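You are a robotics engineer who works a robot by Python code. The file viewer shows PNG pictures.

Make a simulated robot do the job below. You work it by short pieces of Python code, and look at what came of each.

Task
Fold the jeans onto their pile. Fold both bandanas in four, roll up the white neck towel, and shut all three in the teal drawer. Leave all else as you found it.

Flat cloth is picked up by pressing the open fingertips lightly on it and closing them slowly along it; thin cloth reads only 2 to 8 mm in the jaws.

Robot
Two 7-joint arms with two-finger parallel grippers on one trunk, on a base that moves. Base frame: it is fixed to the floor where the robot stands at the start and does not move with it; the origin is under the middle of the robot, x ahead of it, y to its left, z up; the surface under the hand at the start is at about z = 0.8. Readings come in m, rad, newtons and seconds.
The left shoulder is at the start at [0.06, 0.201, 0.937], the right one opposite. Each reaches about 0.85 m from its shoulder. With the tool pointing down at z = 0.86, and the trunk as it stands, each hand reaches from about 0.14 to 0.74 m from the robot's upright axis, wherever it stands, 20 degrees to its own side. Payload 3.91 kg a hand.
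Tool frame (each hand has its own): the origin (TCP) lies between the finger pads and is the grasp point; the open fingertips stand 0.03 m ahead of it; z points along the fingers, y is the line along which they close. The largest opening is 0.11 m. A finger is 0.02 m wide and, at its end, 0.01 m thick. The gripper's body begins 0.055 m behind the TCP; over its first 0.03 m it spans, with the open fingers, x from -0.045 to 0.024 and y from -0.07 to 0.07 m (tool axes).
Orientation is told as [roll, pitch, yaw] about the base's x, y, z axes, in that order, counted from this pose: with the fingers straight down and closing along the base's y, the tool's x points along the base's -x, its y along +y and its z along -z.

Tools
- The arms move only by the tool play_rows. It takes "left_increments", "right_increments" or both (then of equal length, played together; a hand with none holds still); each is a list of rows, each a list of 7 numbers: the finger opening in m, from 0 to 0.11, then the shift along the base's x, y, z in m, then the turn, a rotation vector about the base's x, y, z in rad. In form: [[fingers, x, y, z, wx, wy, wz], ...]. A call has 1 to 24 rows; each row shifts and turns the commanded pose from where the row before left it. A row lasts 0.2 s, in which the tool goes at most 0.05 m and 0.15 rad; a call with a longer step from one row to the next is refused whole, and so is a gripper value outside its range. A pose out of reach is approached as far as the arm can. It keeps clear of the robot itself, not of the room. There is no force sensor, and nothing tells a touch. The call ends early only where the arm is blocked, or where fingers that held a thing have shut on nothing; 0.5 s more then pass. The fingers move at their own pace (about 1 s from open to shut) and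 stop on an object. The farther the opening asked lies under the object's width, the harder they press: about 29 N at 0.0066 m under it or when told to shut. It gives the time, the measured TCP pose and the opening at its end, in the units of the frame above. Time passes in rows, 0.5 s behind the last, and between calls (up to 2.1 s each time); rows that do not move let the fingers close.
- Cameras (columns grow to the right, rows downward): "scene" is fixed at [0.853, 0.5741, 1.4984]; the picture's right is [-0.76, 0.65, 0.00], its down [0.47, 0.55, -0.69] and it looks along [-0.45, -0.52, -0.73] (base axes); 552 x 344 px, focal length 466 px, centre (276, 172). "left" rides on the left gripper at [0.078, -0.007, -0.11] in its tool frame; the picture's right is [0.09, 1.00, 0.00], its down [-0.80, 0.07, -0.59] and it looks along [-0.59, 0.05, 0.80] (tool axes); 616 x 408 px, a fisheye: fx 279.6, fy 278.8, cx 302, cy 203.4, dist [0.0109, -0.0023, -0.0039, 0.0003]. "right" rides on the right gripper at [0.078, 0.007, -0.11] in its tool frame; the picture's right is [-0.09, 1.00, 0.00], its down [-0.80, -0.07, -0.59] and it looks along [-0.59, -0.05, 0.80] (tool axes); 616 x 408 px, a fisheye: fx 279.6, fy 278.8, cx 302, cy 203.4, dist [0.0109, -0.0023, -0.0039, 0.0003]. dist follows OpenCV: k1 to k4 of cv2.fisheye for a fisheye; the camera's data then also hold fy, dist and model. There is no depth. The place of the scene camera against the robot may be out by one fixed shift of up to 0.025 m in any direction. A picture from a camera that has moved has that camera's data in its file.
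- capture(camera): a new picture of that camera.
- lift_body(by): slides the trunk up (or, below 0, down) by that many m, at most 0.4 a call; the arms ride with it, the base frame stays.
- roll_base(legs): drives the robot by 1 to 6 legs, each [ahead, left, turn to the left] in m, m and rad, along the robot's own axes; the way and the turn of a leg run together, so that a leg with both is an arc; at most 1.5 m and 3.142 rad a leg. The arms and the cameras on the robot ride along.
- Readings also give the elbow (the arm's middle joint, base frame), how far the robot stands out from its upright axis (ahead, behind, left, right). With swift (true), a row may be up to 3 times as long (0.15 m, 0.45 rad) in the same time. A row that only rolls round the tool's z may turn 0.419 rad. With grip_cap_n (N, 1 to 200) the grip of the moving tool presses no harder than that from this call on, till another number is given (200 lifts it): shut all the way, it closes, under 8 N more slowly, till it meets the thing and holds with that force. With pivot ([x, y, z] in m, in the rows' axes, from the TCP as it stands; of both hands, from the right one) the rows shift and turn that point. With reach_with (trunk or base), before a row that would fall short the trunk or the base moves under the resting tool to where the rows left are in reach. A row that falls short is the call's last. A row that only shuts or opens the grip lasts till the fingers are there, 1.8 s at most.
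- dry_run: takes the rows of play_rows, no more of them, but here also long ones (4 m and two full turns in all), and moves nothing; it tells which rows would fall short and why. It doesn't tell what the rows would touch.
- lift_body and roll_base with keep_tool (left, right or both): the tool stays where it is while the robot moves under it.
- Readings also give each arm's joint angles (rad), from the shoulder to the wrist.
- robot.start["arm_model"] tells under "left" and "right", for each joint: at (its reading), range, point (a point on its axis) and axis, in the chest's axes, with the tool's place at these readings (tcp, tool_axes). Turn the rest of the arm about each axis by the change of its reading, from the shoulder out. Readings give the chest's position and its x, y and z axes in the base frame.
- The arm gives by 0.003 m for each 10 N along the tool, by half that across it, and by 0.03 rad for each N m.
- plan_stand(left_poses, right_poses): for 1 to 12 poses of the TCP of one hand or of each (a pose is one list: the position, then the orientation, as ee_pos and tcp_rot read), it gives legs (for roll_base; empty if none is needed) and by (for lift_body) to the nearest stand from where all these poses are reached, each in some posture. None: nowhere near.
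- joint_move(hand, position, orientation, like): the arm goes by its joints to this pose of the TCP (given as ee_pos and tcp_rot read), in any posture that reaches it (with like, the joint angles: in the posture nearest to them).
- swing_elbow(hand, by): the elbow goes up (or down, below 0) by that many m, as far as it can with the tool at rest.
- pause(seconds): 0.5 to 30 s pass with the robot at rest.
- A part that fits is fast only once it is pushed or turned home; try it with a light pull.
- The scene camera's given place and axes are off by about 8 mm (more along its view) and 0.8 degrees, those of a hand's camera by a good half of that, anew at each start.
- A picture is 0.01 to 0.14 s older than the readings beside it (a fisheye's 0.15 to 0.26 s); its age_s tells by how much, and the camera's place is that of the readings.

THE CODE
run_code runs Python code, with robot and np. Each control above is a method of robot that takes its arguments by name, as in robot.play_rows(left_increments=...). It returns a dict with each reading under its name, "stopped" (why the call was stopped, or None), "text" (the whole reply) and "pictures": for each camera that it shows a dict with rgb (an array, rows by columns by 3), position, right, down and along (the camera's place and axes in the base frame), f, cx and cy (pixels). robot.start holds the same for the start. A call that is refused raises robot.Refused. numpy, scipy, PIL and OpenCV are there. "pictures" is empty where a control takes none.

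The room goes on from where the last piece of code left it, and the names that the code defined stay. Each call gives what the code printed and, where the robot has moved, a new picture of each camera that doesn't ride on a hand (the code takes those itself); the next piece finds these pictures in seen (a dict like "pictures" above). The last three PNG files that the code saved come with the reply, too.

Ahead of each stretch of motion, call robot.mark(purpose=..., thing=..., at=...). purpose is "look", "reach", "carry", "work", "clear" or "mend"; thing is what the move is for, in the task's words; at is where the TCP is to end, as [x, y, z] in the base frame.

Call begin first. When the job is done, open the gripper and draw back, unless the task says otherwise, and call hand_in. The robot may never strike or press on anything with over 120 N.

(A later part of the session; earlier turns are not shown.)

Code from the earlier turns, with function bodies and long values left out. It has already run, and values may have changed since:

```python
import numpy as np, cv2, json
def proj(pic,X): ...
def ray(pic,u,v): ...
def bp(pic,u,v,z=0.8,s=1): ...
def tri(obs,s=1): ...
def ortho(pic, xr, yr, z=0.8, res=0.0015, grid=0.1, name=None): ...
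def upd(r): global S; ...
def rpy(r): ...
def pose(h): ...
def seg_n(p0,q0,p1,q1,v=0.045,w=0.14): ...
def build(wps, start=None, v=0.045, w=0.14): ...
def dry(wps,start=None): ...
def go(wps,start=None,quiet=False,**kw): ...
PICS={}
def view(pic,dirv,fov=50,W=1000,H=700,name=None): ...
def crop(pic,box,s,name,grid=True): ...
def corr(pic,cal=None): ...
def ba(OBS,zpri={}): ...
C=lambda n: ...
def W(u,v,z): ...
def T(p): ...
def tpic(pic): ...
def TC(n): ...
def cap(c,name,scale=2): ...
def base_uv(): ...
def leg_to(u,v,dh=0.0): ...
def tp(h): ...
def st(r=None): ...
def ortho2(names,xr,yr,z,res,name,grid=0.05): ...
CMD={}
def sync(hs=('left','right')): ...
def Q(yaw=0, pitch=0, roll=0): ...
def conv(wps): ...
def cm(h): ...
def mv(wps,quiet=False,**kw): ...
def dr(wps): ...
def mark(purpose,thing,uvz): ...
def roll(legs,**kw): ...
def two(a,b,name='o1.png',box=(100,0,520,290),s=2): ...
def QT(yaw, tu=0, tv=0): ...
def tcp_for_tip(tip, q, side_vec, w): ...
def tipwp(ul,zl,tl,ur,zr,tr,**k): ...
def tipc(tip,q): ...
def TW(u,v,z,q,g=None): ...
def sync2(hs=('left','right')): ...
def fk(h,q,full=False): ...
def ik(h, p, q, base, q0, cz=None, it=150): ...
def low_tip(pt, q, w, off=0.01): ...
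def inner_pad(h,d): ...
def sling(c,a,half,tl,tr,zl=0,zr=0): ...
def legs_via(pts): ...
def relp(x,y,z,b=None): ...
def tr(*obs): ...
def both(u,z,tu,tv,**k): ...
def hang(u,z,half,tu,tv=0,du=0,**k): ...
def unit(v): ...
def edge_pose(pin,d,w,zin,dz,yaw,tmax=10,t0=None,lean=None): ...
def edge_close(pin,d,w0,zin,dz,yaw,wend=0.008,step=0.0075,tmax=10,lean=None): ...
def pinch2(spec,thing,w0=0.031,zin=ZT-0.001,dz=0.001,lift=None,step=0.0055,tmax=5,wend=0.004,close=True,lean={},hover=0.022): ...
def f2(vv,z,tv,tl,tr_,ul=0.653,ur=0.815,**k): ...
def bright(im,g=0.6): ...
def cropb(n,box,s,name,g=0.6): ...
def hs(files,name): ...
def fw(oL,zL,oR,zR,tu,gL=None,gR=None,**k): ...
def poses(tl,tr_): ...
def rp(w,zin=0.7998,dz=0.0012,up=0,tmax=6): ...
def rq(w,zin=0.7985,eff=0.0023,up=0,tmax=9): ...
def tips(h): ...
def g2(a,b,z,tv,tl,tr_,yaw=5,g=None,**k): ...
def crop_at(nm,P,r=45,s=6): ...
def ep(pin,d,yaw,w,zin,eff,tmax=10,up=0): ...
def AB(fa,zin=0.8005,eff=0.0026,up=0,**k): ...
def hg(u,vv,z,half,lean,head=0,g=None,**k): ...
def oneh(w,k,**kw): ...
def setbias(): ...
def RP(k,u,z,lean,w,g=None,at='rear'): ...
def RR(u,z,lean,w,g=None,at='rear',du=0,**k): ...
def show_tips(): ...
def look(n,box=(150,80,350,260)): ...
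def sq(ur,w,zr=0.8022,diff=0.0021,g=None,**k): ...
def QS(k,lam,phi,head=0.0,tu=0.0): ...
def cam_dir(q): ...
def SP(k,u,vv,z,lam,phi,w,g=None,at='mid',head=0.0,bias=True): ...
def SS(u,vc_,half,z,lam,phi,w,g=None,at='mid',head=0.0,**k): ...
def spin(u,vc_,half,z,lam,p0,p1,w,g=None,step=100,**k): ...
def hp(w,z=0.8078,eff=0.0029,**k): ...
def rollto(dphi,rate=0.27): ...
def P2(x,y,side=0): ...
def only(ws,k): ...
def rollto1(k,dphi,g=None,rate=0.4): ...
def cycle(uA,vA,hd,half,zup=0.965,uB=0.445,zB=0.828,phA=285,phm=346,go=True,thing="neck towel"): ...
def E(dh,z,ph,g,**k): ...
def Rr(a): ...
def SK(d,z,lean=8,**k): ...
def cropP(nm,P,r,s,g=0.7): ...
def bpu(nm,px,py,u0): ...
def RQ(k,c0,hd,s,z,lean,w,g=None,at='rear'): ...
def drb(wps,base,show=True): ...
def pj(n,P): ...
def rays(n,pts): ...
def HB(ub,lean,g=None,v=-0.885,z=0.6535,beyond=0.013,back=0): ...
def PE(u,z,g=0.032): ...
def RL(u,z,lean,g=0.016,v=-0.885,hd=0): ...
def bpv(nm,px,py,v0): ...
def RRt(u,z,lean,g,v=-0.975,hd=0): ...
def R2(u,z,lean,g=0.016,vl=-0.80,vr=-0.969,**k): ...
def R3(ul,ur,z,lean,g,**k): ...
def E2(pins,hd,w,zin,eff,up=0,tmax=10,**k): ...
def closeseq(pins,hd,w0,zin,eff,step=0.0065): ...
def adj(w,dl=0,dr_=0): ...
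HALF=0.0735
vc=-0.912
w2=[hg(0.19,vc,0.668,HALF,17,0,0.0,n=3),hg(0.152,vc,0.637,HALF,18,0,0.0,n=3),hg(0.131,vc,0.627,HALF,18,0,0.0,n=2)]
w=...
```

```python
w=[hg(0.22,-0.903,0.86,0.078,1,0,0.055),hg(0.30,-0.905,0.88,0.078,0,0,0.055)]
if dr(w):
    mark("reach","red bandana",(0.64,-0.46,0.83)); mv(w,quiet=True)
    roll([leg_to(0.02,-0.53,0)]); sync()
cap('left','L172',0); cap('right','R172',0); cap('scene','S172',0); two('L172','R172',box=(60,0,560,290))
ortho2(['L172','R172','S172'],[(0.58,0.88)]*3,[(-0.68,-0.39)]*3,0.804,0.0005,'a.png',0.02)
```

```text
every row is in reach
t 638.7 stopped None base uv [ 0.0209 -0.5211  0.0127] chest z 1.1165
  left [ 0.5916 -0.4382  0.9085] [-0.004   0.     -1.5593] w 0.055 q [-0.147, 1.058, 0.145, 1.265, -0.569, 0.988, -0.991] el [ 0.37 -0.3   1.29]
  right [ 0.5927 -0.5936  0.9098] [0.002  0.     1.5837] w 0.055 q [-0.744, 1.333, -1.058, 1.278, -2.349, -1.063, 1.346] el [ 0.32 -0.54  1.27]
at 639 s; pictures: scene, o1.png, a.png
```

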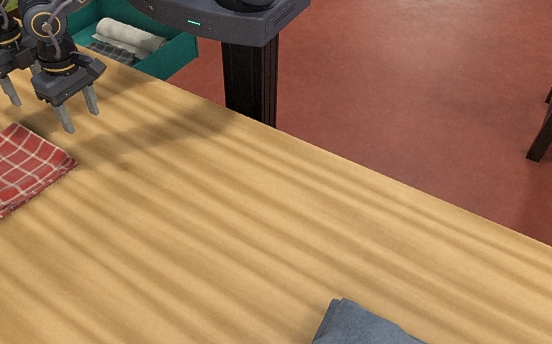

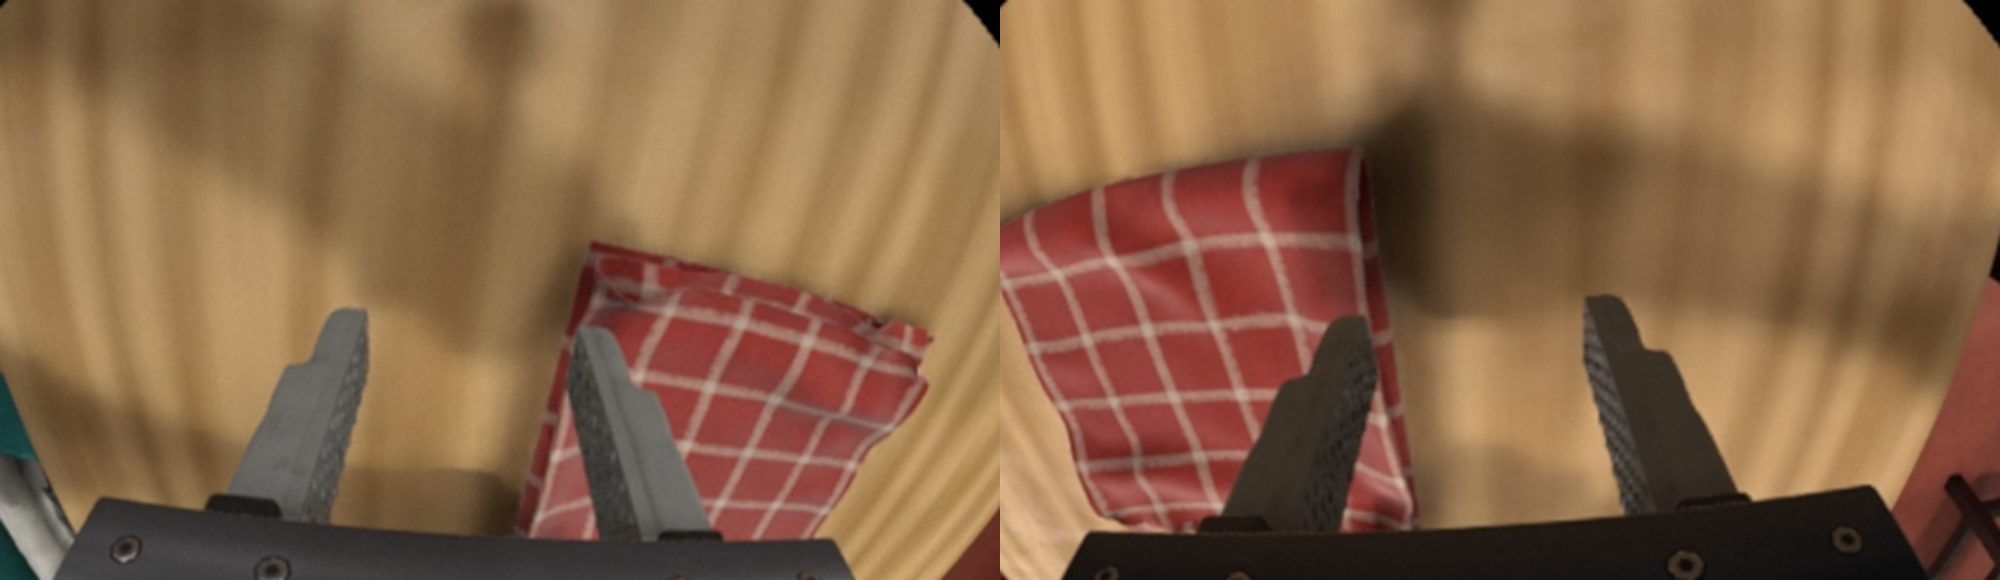

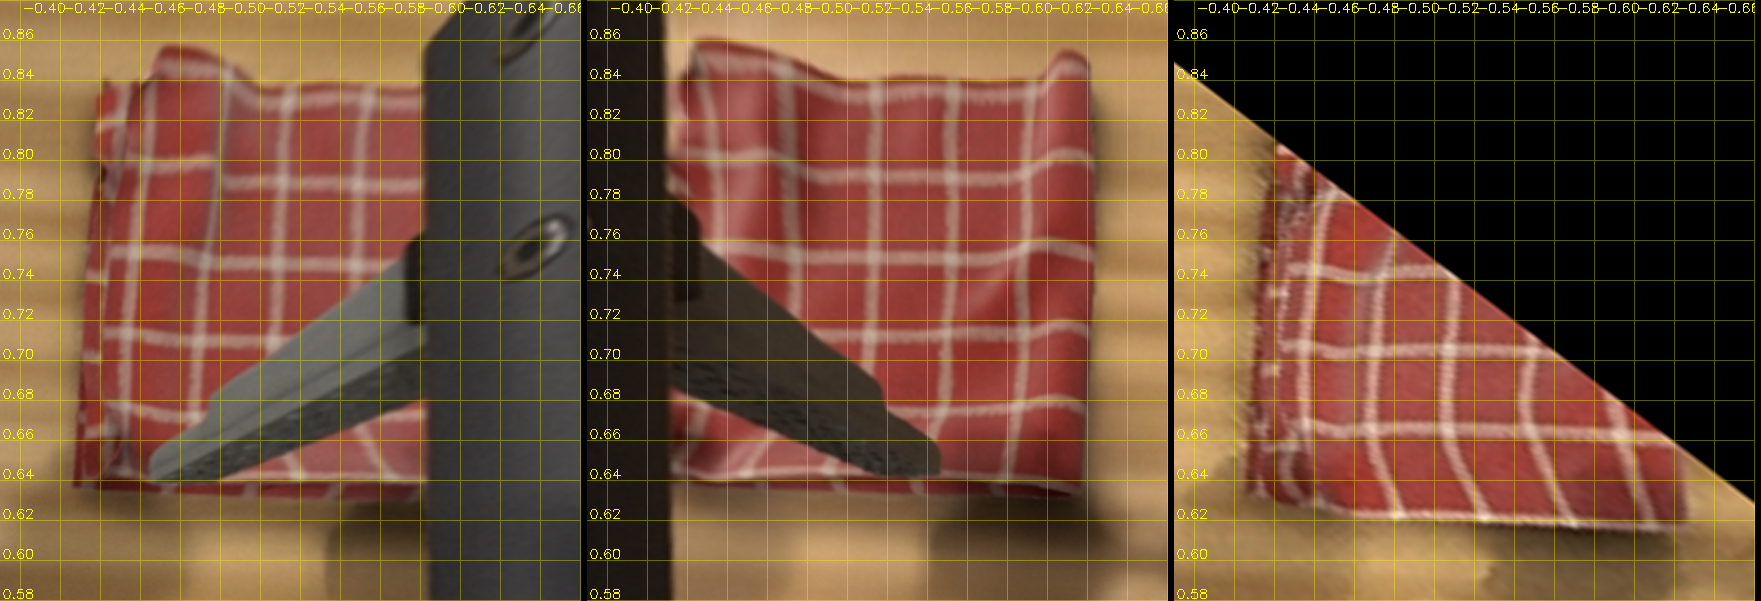

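```python
pinsR=[(0.672,-0.468),(0.670,-0.613)]
w=[E2(pinsR,-1,0.053,0.801,0.004,up=0.026)]
if dr(w+[E2(pinsR,-1,0.053,0.801,0.004),E2(pinsR,-1,0.0,0.801,0.004)]):
    mark("reach","red bandana",E2(pinsR,-1,0.053,0.801,0.004)['L'][0]); mv(w)
show_tips()
cap('left','L173',0); cap('right','R173',0); 
two('L173','R173',box=(160,60,440,260),s=3)
ortho2(['L173','R173'],[(0.59,0.73)]*2,[(-0.55,-0.40),(-0.68,-0.53)],0.803,0.00025,'a.png',0.02)
```

```text
every row is in reach
t 640.4 stopped None base uv [ 0.0209 -0.5211  0.0127] chest z 1.1166
  left [ 0.6433 -0.4673  0.8563] [ 0.063  -0.002  -1.5873] w 0.0521 q [-0.166, 1.281, 0.134, 0.997, -0.599, 0.963, -1.035] el [ 0.4  -0.33  1.23]
  right [ 0.6414 -0.6132  0.855 ] [-0.058   0.002   1.5517] w 0.0521 q [-0.588, 1.461, -1.038, 1.089, -2.299, -0.995, 1.368] el [ 0.36 -0.56  1.21]
  err right [-0.2048 -0.7094 -0.2569] mm 0.006
  err left [-0.3064  0.2195  1.0431] mm 0.002
left w 0.0521 rear [ 0.6192 -0.4669  0.8247] front [ 0.6712 -0.4678  0.828 ]
right w 0.0521 rear [ 0.6172 -0.6128  0.8235] front [ 0.6692 -0.6138  0.8266]
at 640 s; pictures: scene, o1.png, a.png
```

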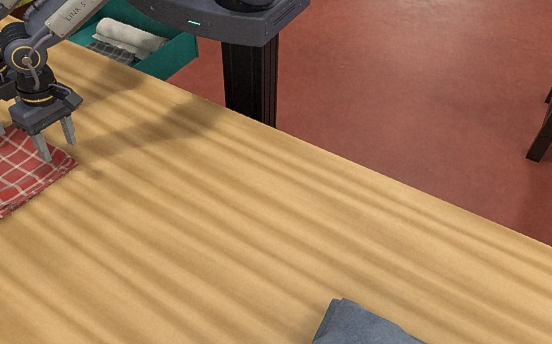

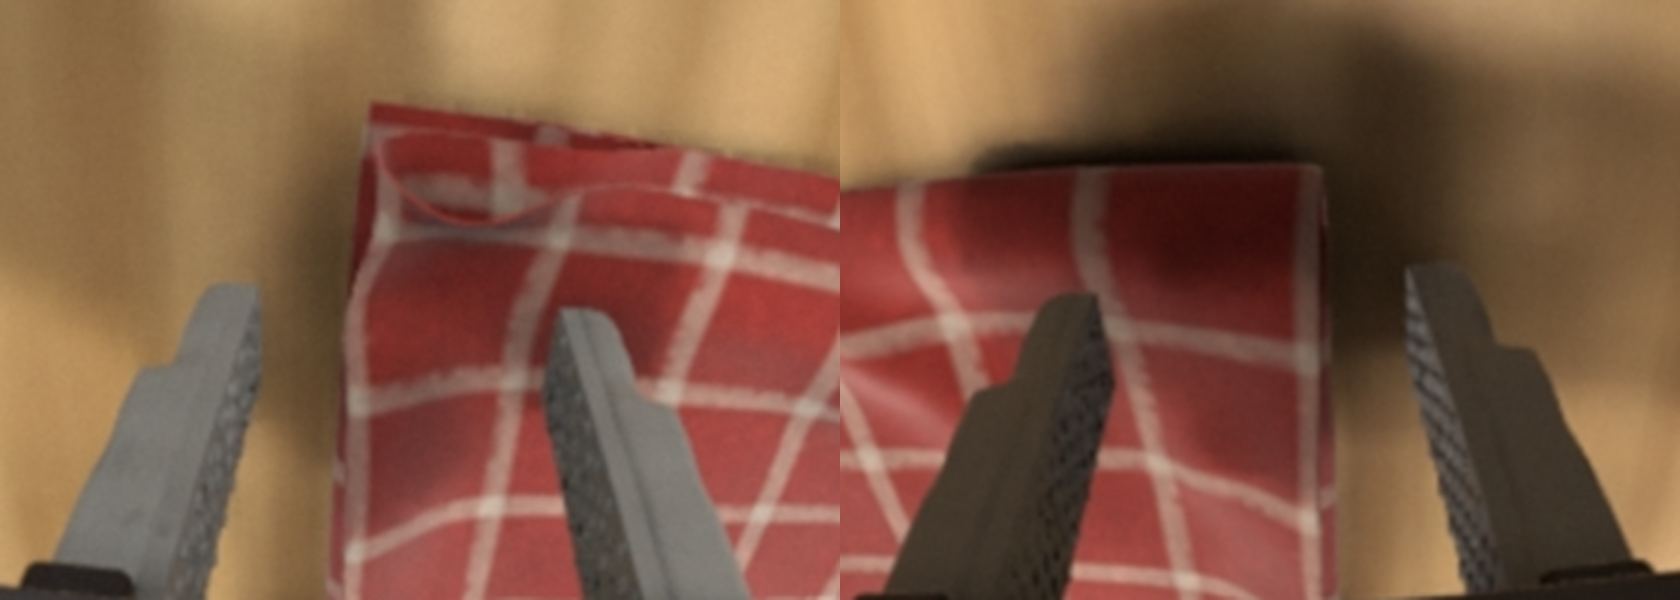

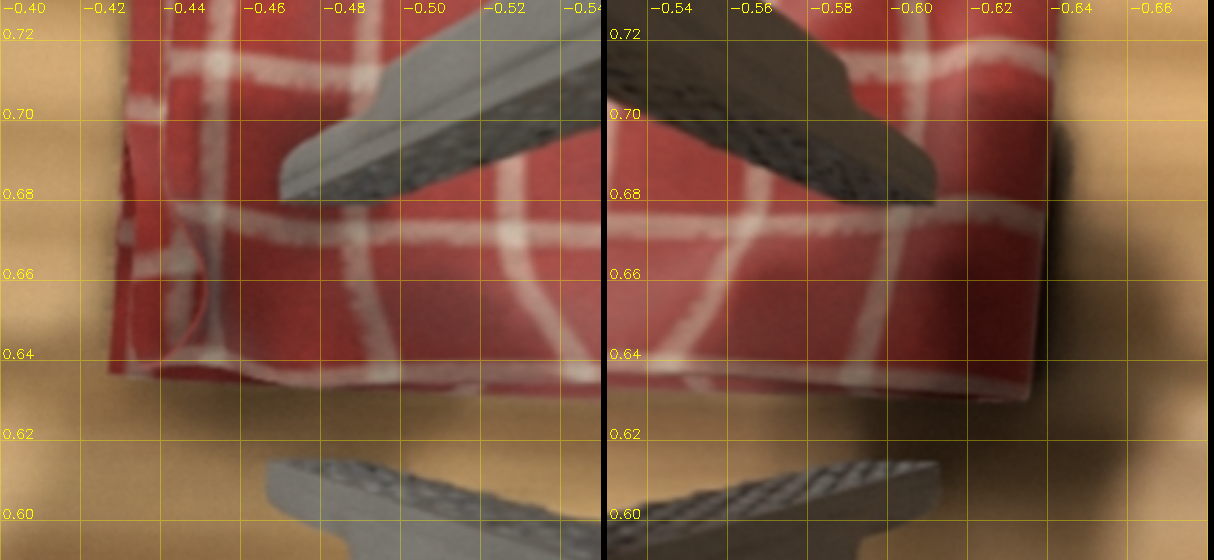

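```python
pinsR=[(0.673,-0.467),(0.670,-0.614)]
mv([adj(E2(pinsR,-1,0.053,0.801,0.004,n=3),-0.001)],quiet=True); show_tips()
rz=[tips(h) for h in CMD]
ok=all(min(t[2] for f in r for t in f)<0.8013 for r in rz); print(ok,[min(t[2] for f in r for t in f) for r in rz])
if ok:
    cs=[adj(w,-0.001) for w in closeseq(pinsR,-1,0.053,0.801,0.004)]
    last=cs[-1]
    mark("work","red bandana",last['L'][0]); mv(cs+[dict(last,n=2)],quiet=True)
    mv([dict(L=(last['L'][0]+[0.004,0,0.04],),R=(last['R'][0]+[0.004,0,0.04],),n=3)])
cap('left','L174',0); cap('right','R174',0); cap('scene','S174',0)
two('L174','R174',box=(140,20,480,280),s=2.5); cropb('S174',(0,100,120,230),7,'c.png',0.8)
```

```text
left w 0.0523 rear [ 0.6194 -0.4663  0.8005] front [ 0.6716 -0.4672  0.8036]
right w 0.0521 rear [ 0.6174 -0.6133  0.8008] front [ 0.6694 -0.6142  0.8041]
True [np.float64(0.7999), np.float64(0.8002)]
t 650.2 stopped None base uv [ 0.0209 -0.521   0.0127] chest z 1.1166
  left [ 0.6697 -0.4671  0.8705] [ 0.178  -0.003  -1.5863] w 0.0021 q [-0.183, 1.264, 0.106, 0.988, -0.63, 0.88, -1.014] el [ 0.4  -0.34  1.23]
  right [ 0.667  -0.614   0.8706] [-0.171   0.002   1.5577] w 0.0025 q [-0.597, 1.449, -1.061, 1.082, -2.265, -0.915, 1.347] el [ 0.36 -0.55  1.22]
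  err right [ 0.1405 -0.1344  0.0031] mm 0.006
  err left [-0.0999 -0.2317  0.9031] mm 0.005
at 650 s; pictures: scene, o1.png, c.png
```

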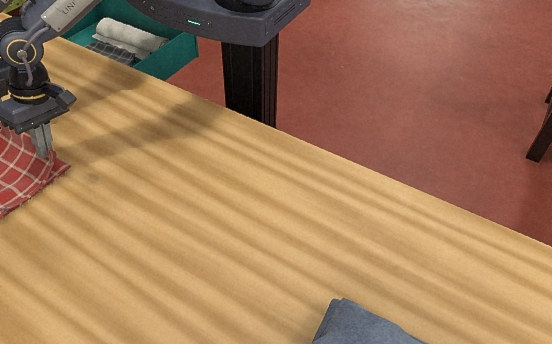

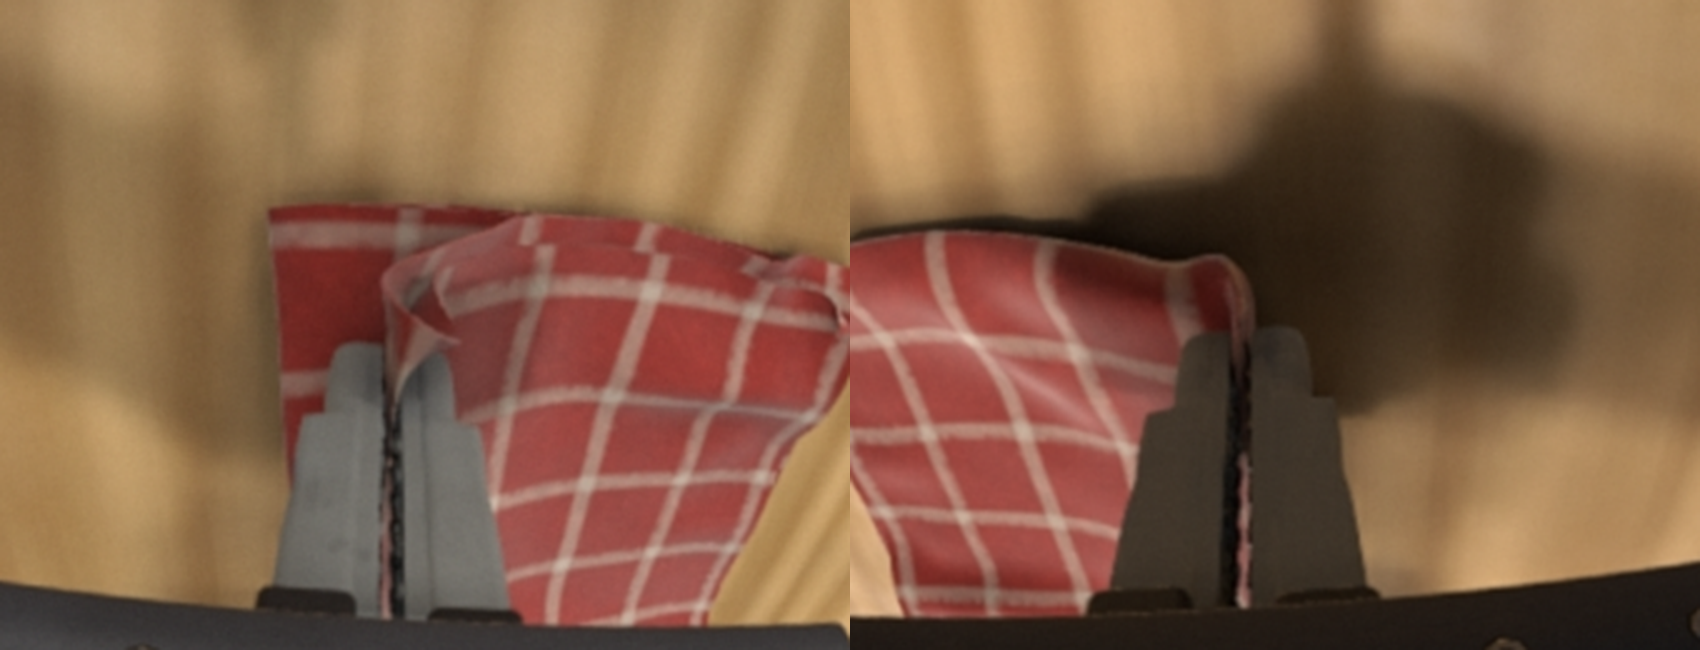

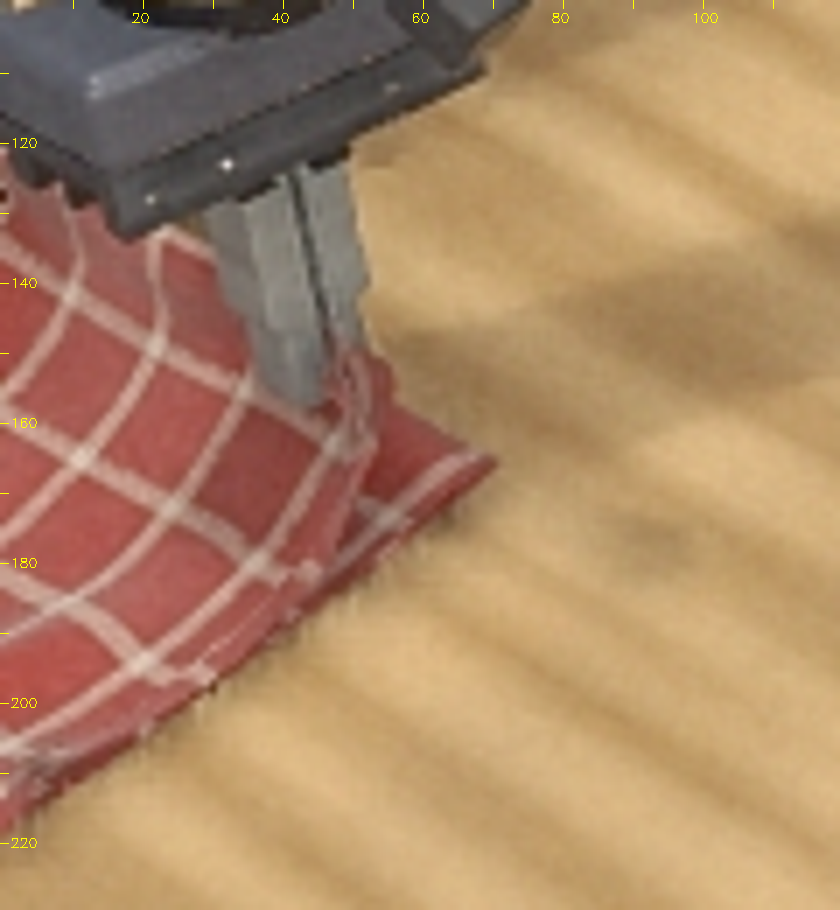

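```python
ortho2(['L174','S174','R174'],[(0.60,0.76)]*3,[(-0.56,-0.40),(-0.56,-0.40),(-0.68,-0.52)],0.802,0.0003,'a.png',0.02)
print(tr(('L174',140+270/2.5,20+208/2.5),('S174',70.5,165.5)))
show_tips()
```

```text
(array([ 0.6483, -0.4341,  0.8072]), array([0.0018, 0.0018]))
left w 0.0021 rear [ 0.674  -0.4673  0.8408] front [ 0.6761 -0.4673  0.8412]
right w 0.0025 rear [ 0.6708 -0.6141  0.8408] front [ 0.6733 -0.6142  0.8413]
at 650 s; pictures: a.png
```

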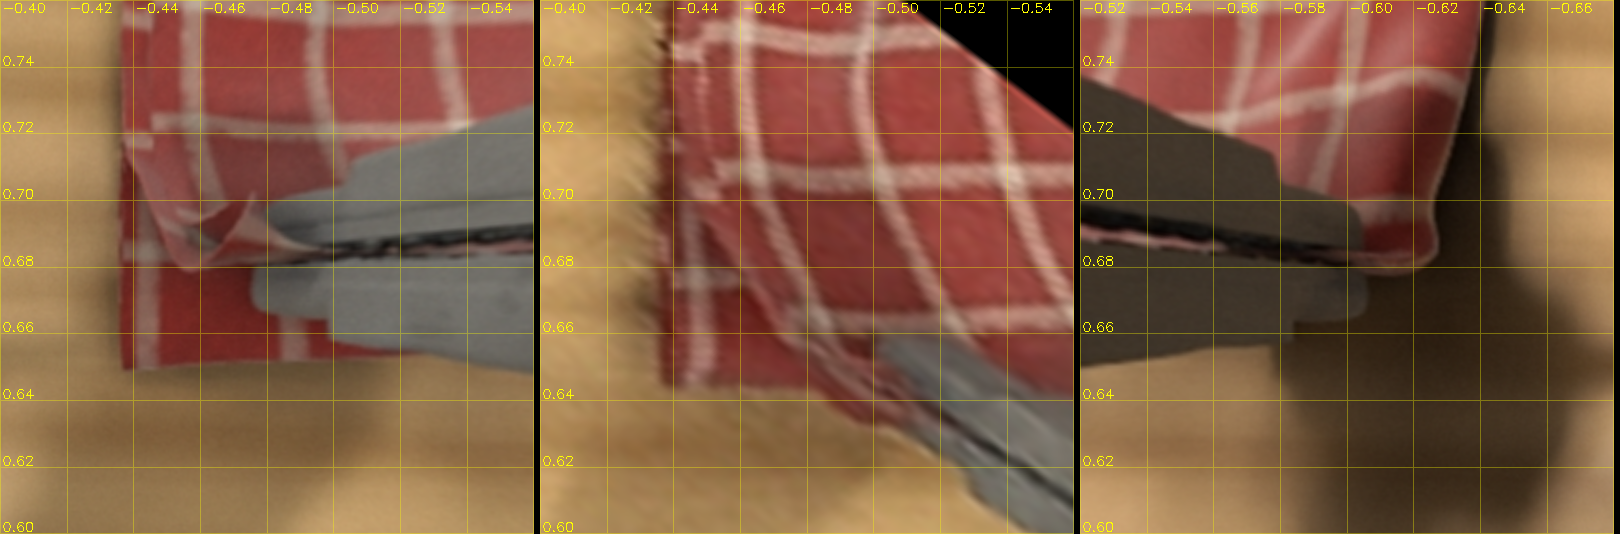

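```python
pl=(0.687,-0.470); dL=[1,-0.02]
def EL(w,zin,eff,g=None,up=0,pin=None,**k):
    p,q,_=ep(pin or pl,dL,-91,w,zin,eff,10,up); return dict(L=(p+[0,0,-0.001],q,w if g is None else g),**k)
w=[EL(0.0,0.813,0.004,n=2),EL(0.028,0.813,0.005,g=0.035),EL(0.056,0.813,0.005),EL(0.056,0.811,0.005,n=2)]
if dr(w):
    mark("mend","red bandana",w[-1]['L'][0]); mv(w)
show_tips()
cap('left','L175',0); cap('right','R175',0); cap('scene','S175',0)
two('L175','R175',box=(140,20,480,280),s=2.5); cropb('S175',(0,100,120,230),7,'c.png',0.8)
```

```text
every row is in reach
t 651.7 stopped None base uv [ 0.0209 -0.521   0.0127] chest z 1.1166
  left [ 0.6559 -0.4696  0.8385] [ 0.077  -0.002  -1.5863] w 0.0561 q [-0.164, 1.344, 0.126, 0.918, -0.597, 0.956, -1.052] el [ 0.4  -0.34  1.21]
  right [ 0.6669 -0.614   0.8704] [-0.171   0.002   1.5577] w 0.0025 q [-0.597, 1.449, -1.061, 1.082, -2.265, -0.915, 1.347] el [ 0.36 -0.55  1.22]
  err left [-0.9285 -0.0954  0.7074] mm 0.003
left w 0.0561 rear [ 0.6302 -0.4692  0.8064] front [ 0.6862 -0.4701  0.8107]
right w 0.0025 rear [ 0.6707 -0.6141  0.8406] front [ 0.6732 -0.6141  0.8411]
at 652 s; pictures: scene, o1.png, c.png
```

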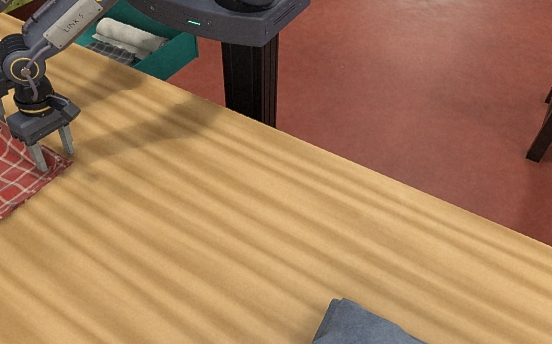

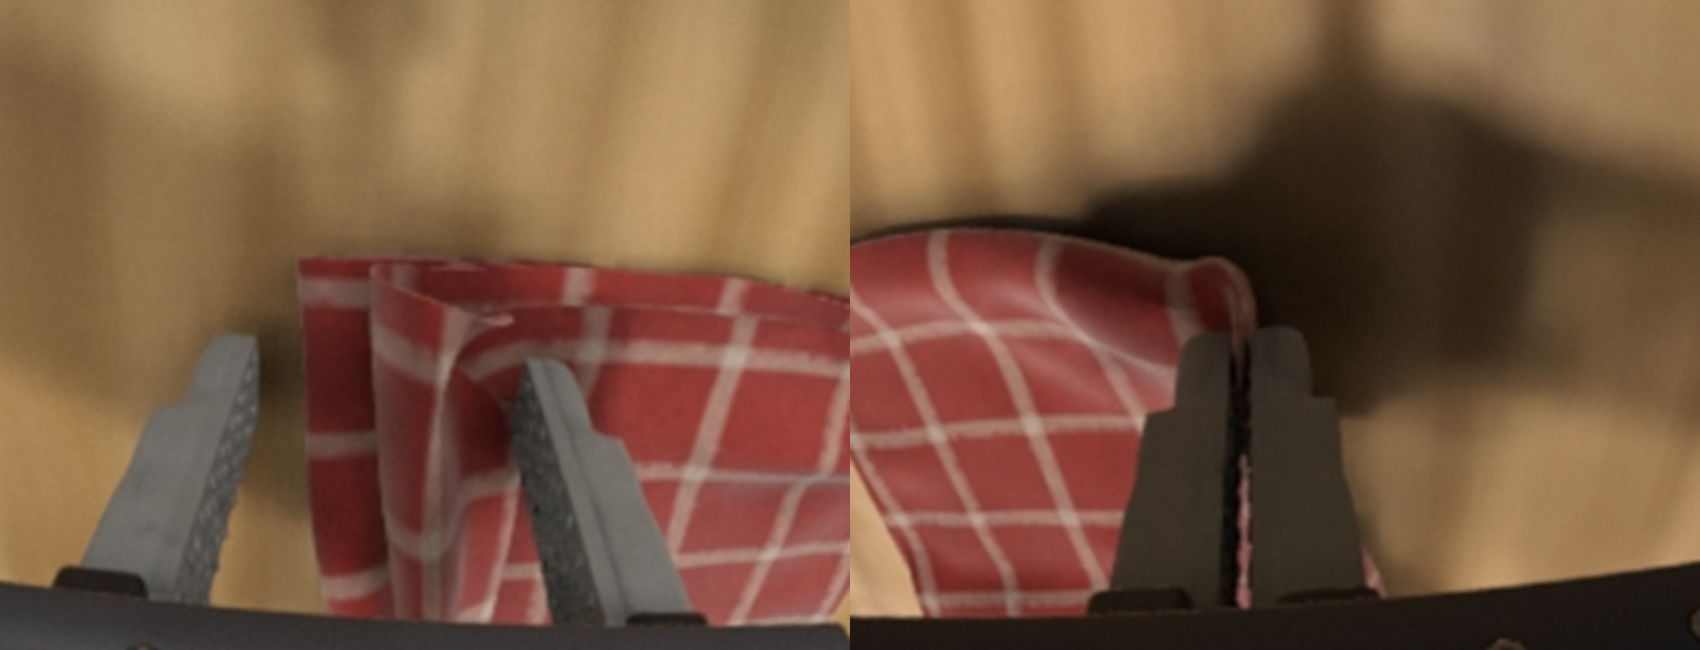

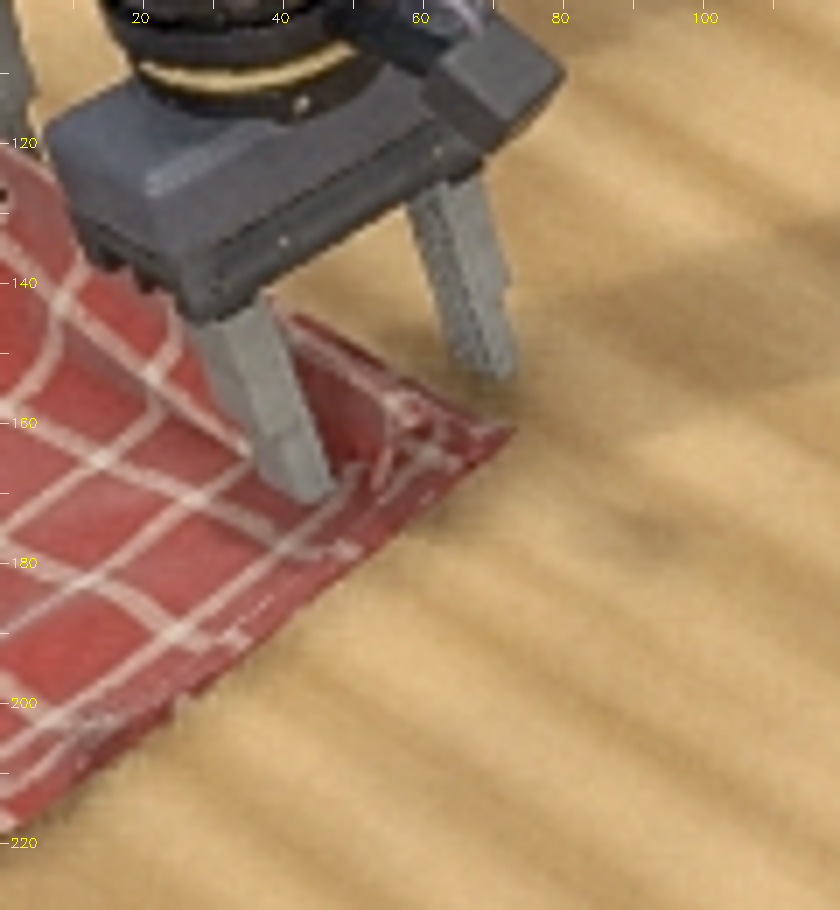

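```python
mv([EL(0.056,0.8007,0.0048,n=2)],quiet=True); show_tips()
ws=[0.049,0.042,0.035,0.028]
mv([EL(x,0.8008,0.0046) for x in ws],quiet=True); show_tips()
cap('left','L176',0); cropb('L176',(200,80,420,260),5,'a.png',0.8)
```

```text
left w 0.0561 rear [ 0.6304 -0.4698  0.8007] front [ 0.6863 -0.4707  0.8049]
right w 0.0025 rear [ 0.6704 -0.6141  0.841 ] front [ 0.6729 -0.6141  0.8415]
left w 0.0281 rear [ 0.6548 -0.4705  0.8009] front [ 0.6828 -0.4709  0.8038]
right w 0.0025 rear [ 0.6703 -0.6141  0.8407] front [ 0.6728 -0.6141  0.8412]
at 654 s; pictures: scene, a.png
```

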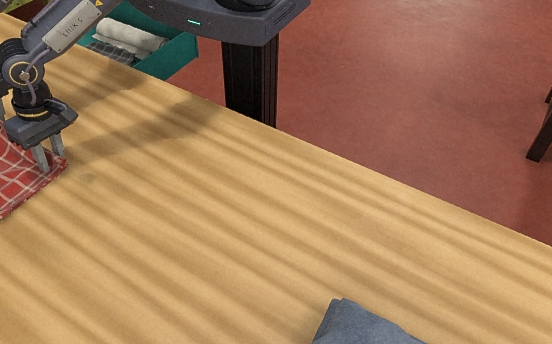

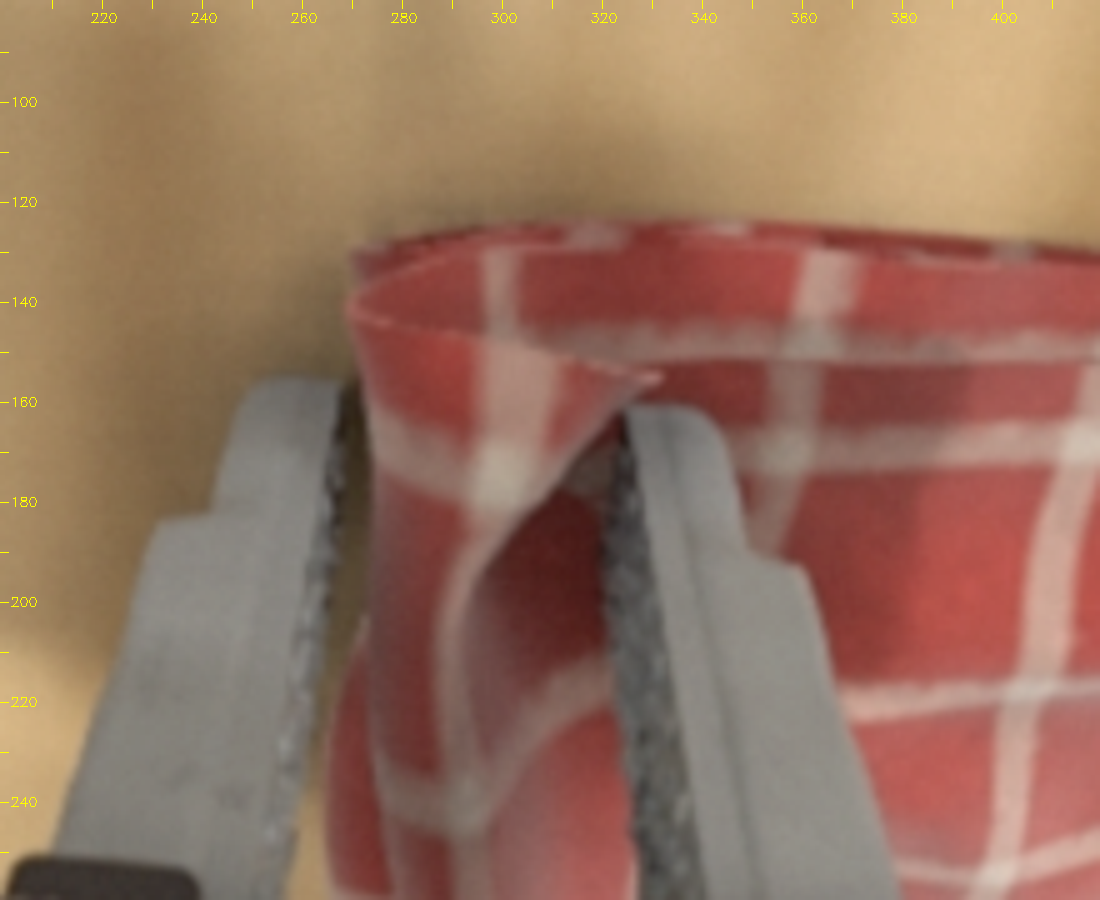

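```python
mv([EL(x,0.8008,0.0046) for x in (0.021,0.014,0.007)]+[EL(0.0,0.801,0.0046),EL(0.0,0.803,0.0046,n=2)],quiet=True); show_tips()
p=cm('left')[0]
mv([dict(L=(p+[0.002,0.003,0.04],),n=3)])
cap('left','L177',0); cap('right','R177',0); cap('scene','S177',0)
two('L177','R177',box=(140,20,480,280),s=2.5); cropb('S177',(0,100,120,230),7,'c.png',0.8)
```

```text
left w 0.0067 rear [ 0.6829 -0.4707  0.8059] front [ 0.6895 -0.4708  0.8071]
right w 0.0025 rear [ 0.6706 -0.6141  0.8406] front [ 0.6731 -0.6141  0.8411]
t 656.1 stopped None base uv [ 0.0209 -0.521   0.0127] chest z 1.1165
  left [ 0.6817 -0.4672  0.8716] [ 0.171  -0.004  -1.5863] w 0.0038 q [-0.182, 1.3, 0.113, 0.901, -0.611, 0.929, -1.052] el [ 0.4  -0.34  1.22]
  right [ 0.6669 -0.6139  0.8706] [-0.171   0.      1.5577] w 0.0025 q [-0.597, 1.449, -1.061, 1.082, -2.265, -0.915, 1.347] el [ 0.36 -0.55  1.22]
  err left [-0.0838 -0.3361  0.4031] mm 0.005
at 656 s; pictures: scene, o1.png, c.png
```

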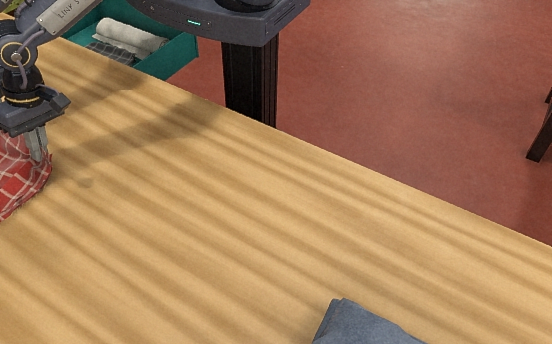

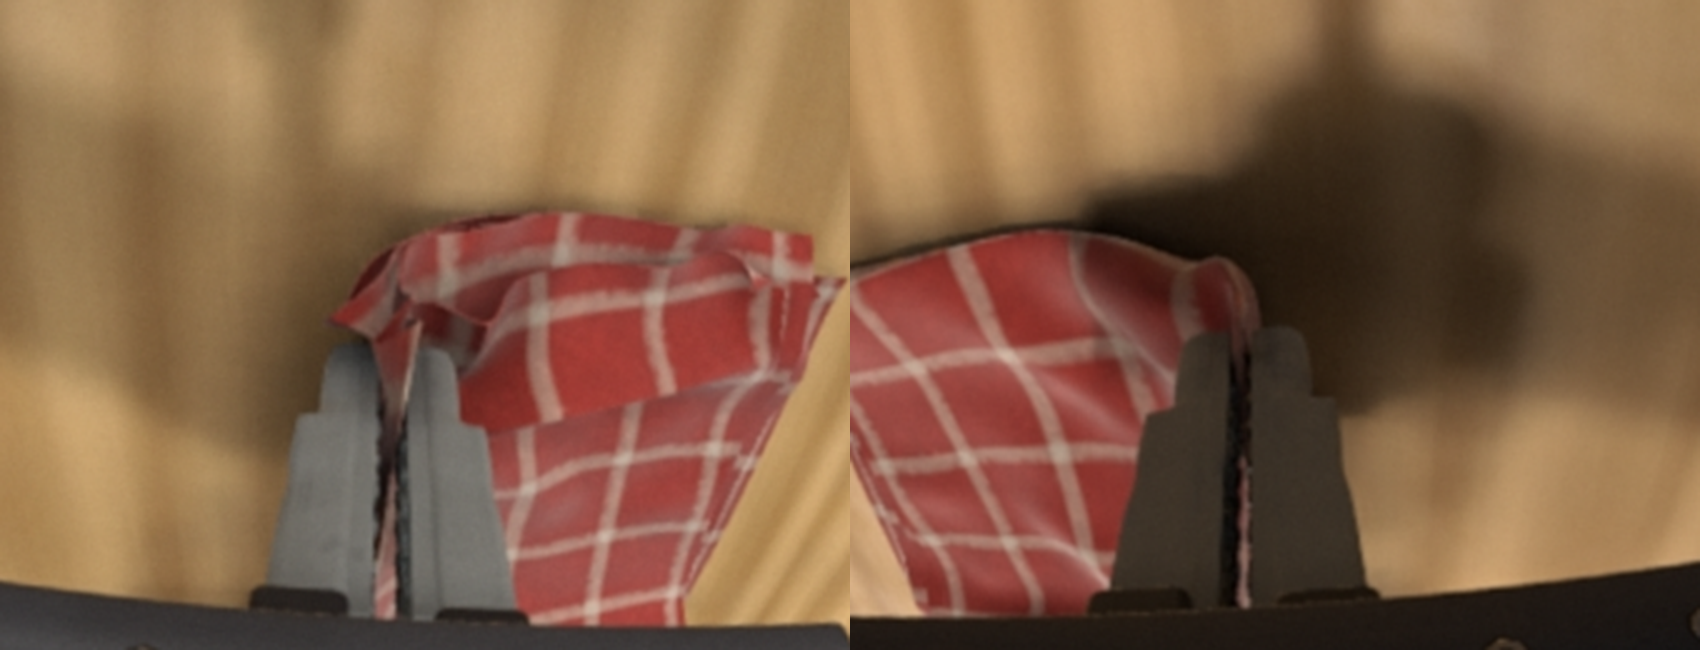

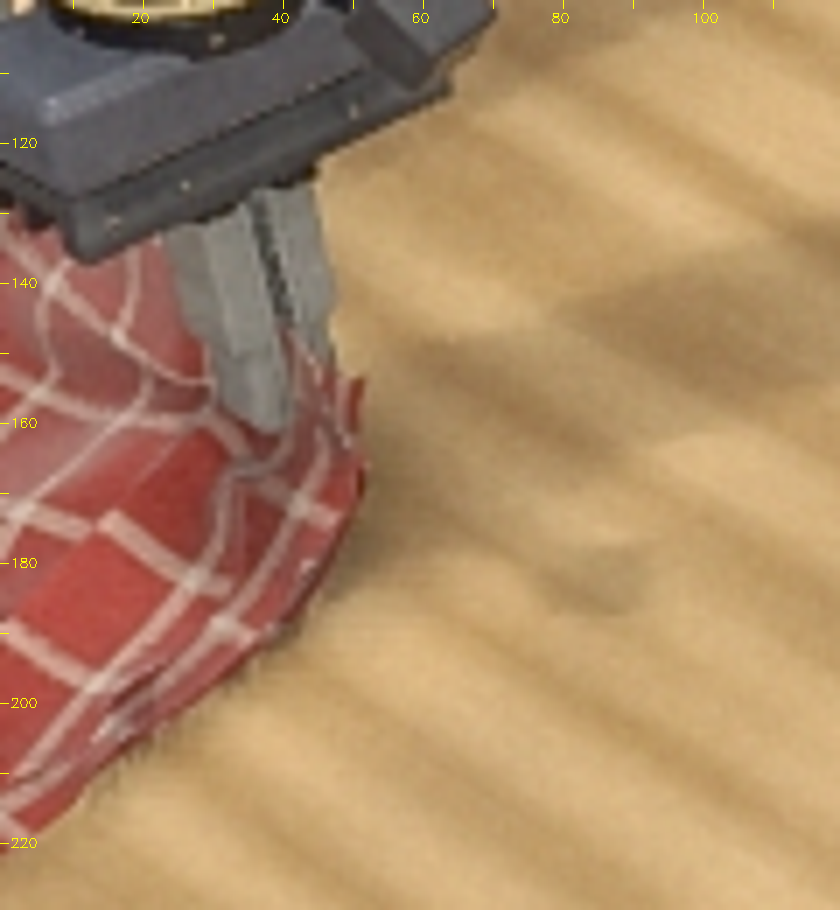

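```python
HALF=0.0745
w=[hg(0.705,-0.5405,0.90,HALF,10,-3,0.0),hg(0.70,-0.5405,0.96,HALF,11,-1,0.0),hg(0.66,-0.5405,1.0,HALF,11,0,0.0)]
if dr(w):
    mark("carry","red bandana",(0.13,-0.80,0.66)); mv([dict(x,v=0.035) for x in w],quiet=True)
    roll([leg_to(-0.27,-0.86,0)]); sync()
cap('left','L178',0); cap('right','R178',0); cap('scene','S178',0)
two('L178','R178',box=(140,0,480,280),s=2.5); cropb('S178',(0,0,120,90),8,'c.png',0.8)
```

```text
every row is in reach
t 661.1 stopped None base uv [-0.2735 -0.8544 -0.0023] chest z 1.117
  left [ 0.3602 -0.8085  1.0303] [ 0.192   0.     -1.5863] w 0.0038 q [-0.267, 0.979, 0.143, 1.037, -0.571, 1.121, -1.025] el [ 0.06 -0.66  1.32]
  right [ 0.3587 -0.9581  1.0293] [-0.192   0.002   1.5577] w 0.0025 q [-0.74, 1.196, -1.178, 1.119, -2.395, -1.14, 1.377] el [ 0.02 -0.9   1.31]
at 661 s; pictures: scene, o1.png, c.png
```

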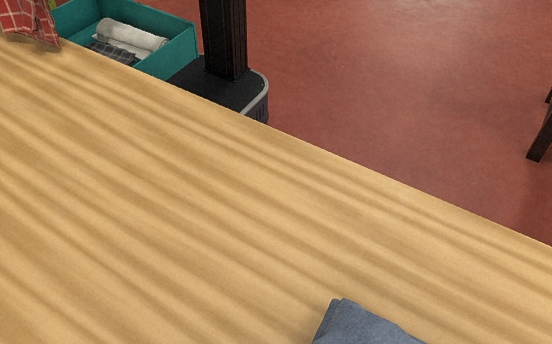

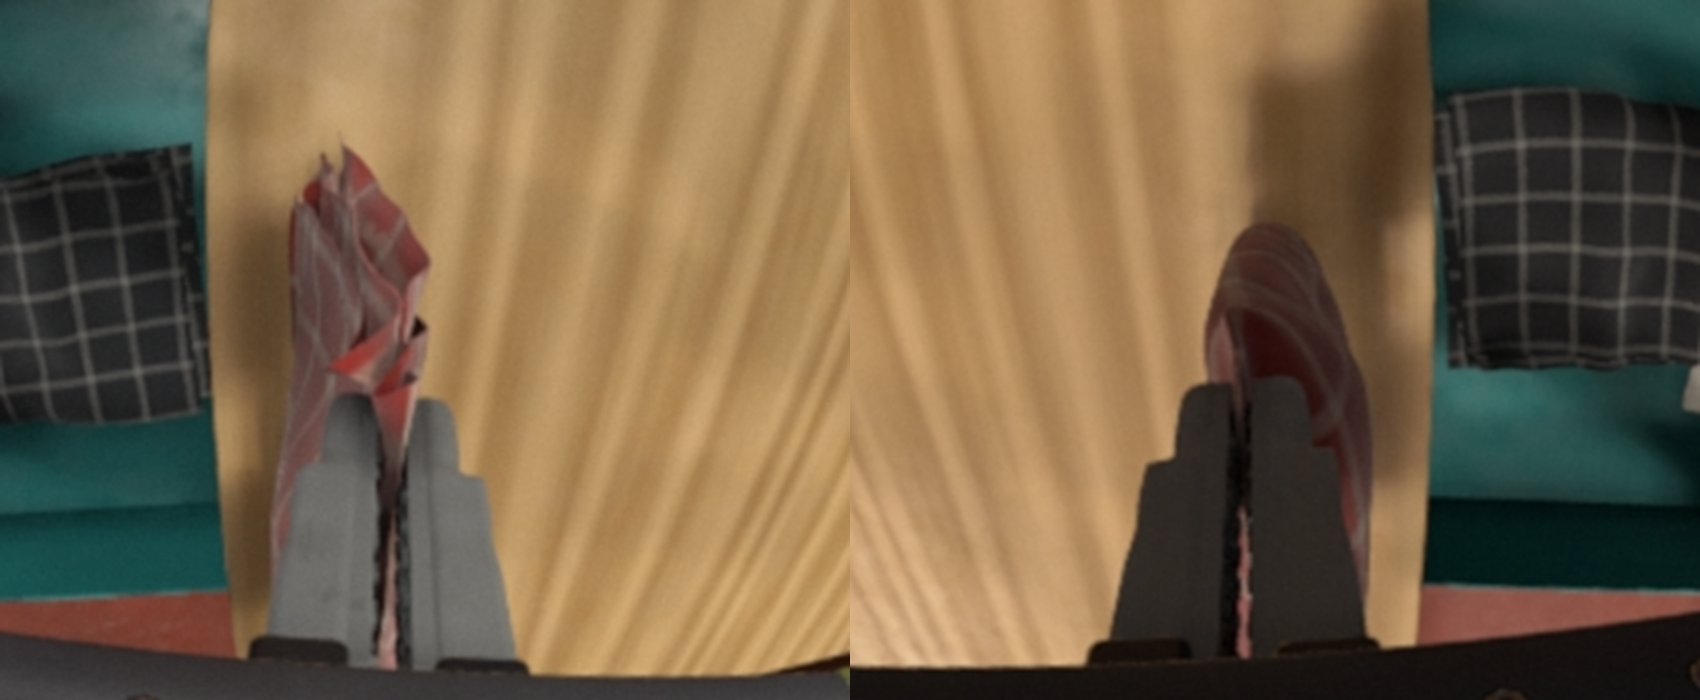

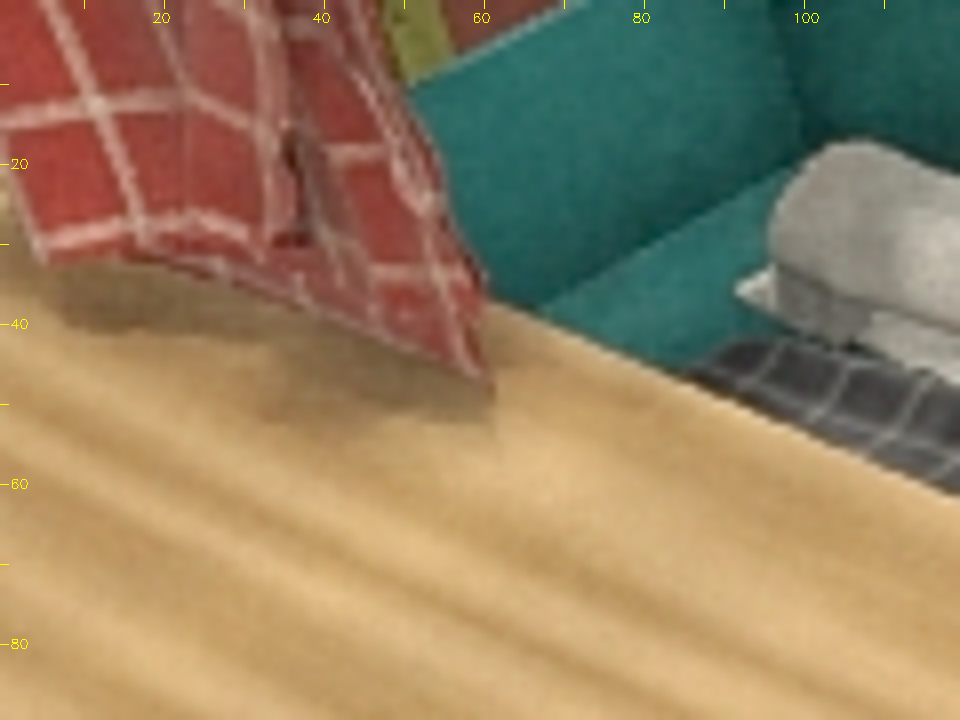

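```python
vc=-0.88
w=[hg(0.285,vc,0.995,HALF,11,0,0.0),hg(0.268,vc,0.955,HALF,12,0,0.0,n=2),hg(0.27,vc,0.885,HALF,13,0,0.0,n=2),hg(0.296,vc,0.812,HALF,15,0,0.0,n=3),hg(0.276,vc,0.780,HALF,15,0,0.0,n=2),hg(0.238,vc,0.734,HALF,16,0,0.0,n=3)]
w2=[hg(0.185,vc,0.679,HALF,17,0,0.0,n=3),hg(0.150,vc,0.648,HALF,18,0,0.0,n=3),hg(0.130,vc,0.636,HALF,18,0,0.0,n=2)]
if dr(w+w2): mv(w)
cap('left','L179',0); cap('right','R179',0); cap('scene','S179',0)
for n in ('L179','R179'): PICS[n+'b']=dict(PICS[n],rgb=bright(np.asarray(PICS[n]['rgb']),0.6))
two('L179b','R179b',box=(140,0,480,280),s=2.5)
```

```text
every row is in reach
t 665.9 stopped None base uv [-0.2735 -0.8545 -0.0023] chest z 1.1176
  left [ 0.2293 -0.8055  0.7626] [ 0.283  -0.002  -1.5663] w 0.0038 q [-0.511, 1.307, -0.361, 1.653, -0.85, 0.108, -0.337] el [ 0.07 -0.77  1.25]
  right [ 0.2293 -0.9545  0.7628] [-0.279  -0.002   1.5677] w 0.0025 q [-0.508, 1.302, -0.508, 1.71, -1.885, -0.07, 0.668] el [ 0.07 -0.94  1.26]
  err right [-0.4001  0.0321 -0.0379] mm 0.004
  err left [-0.4073  0.043  -0.2379] mm 0.006
at 666 s; pictures: scene, o1.png
```

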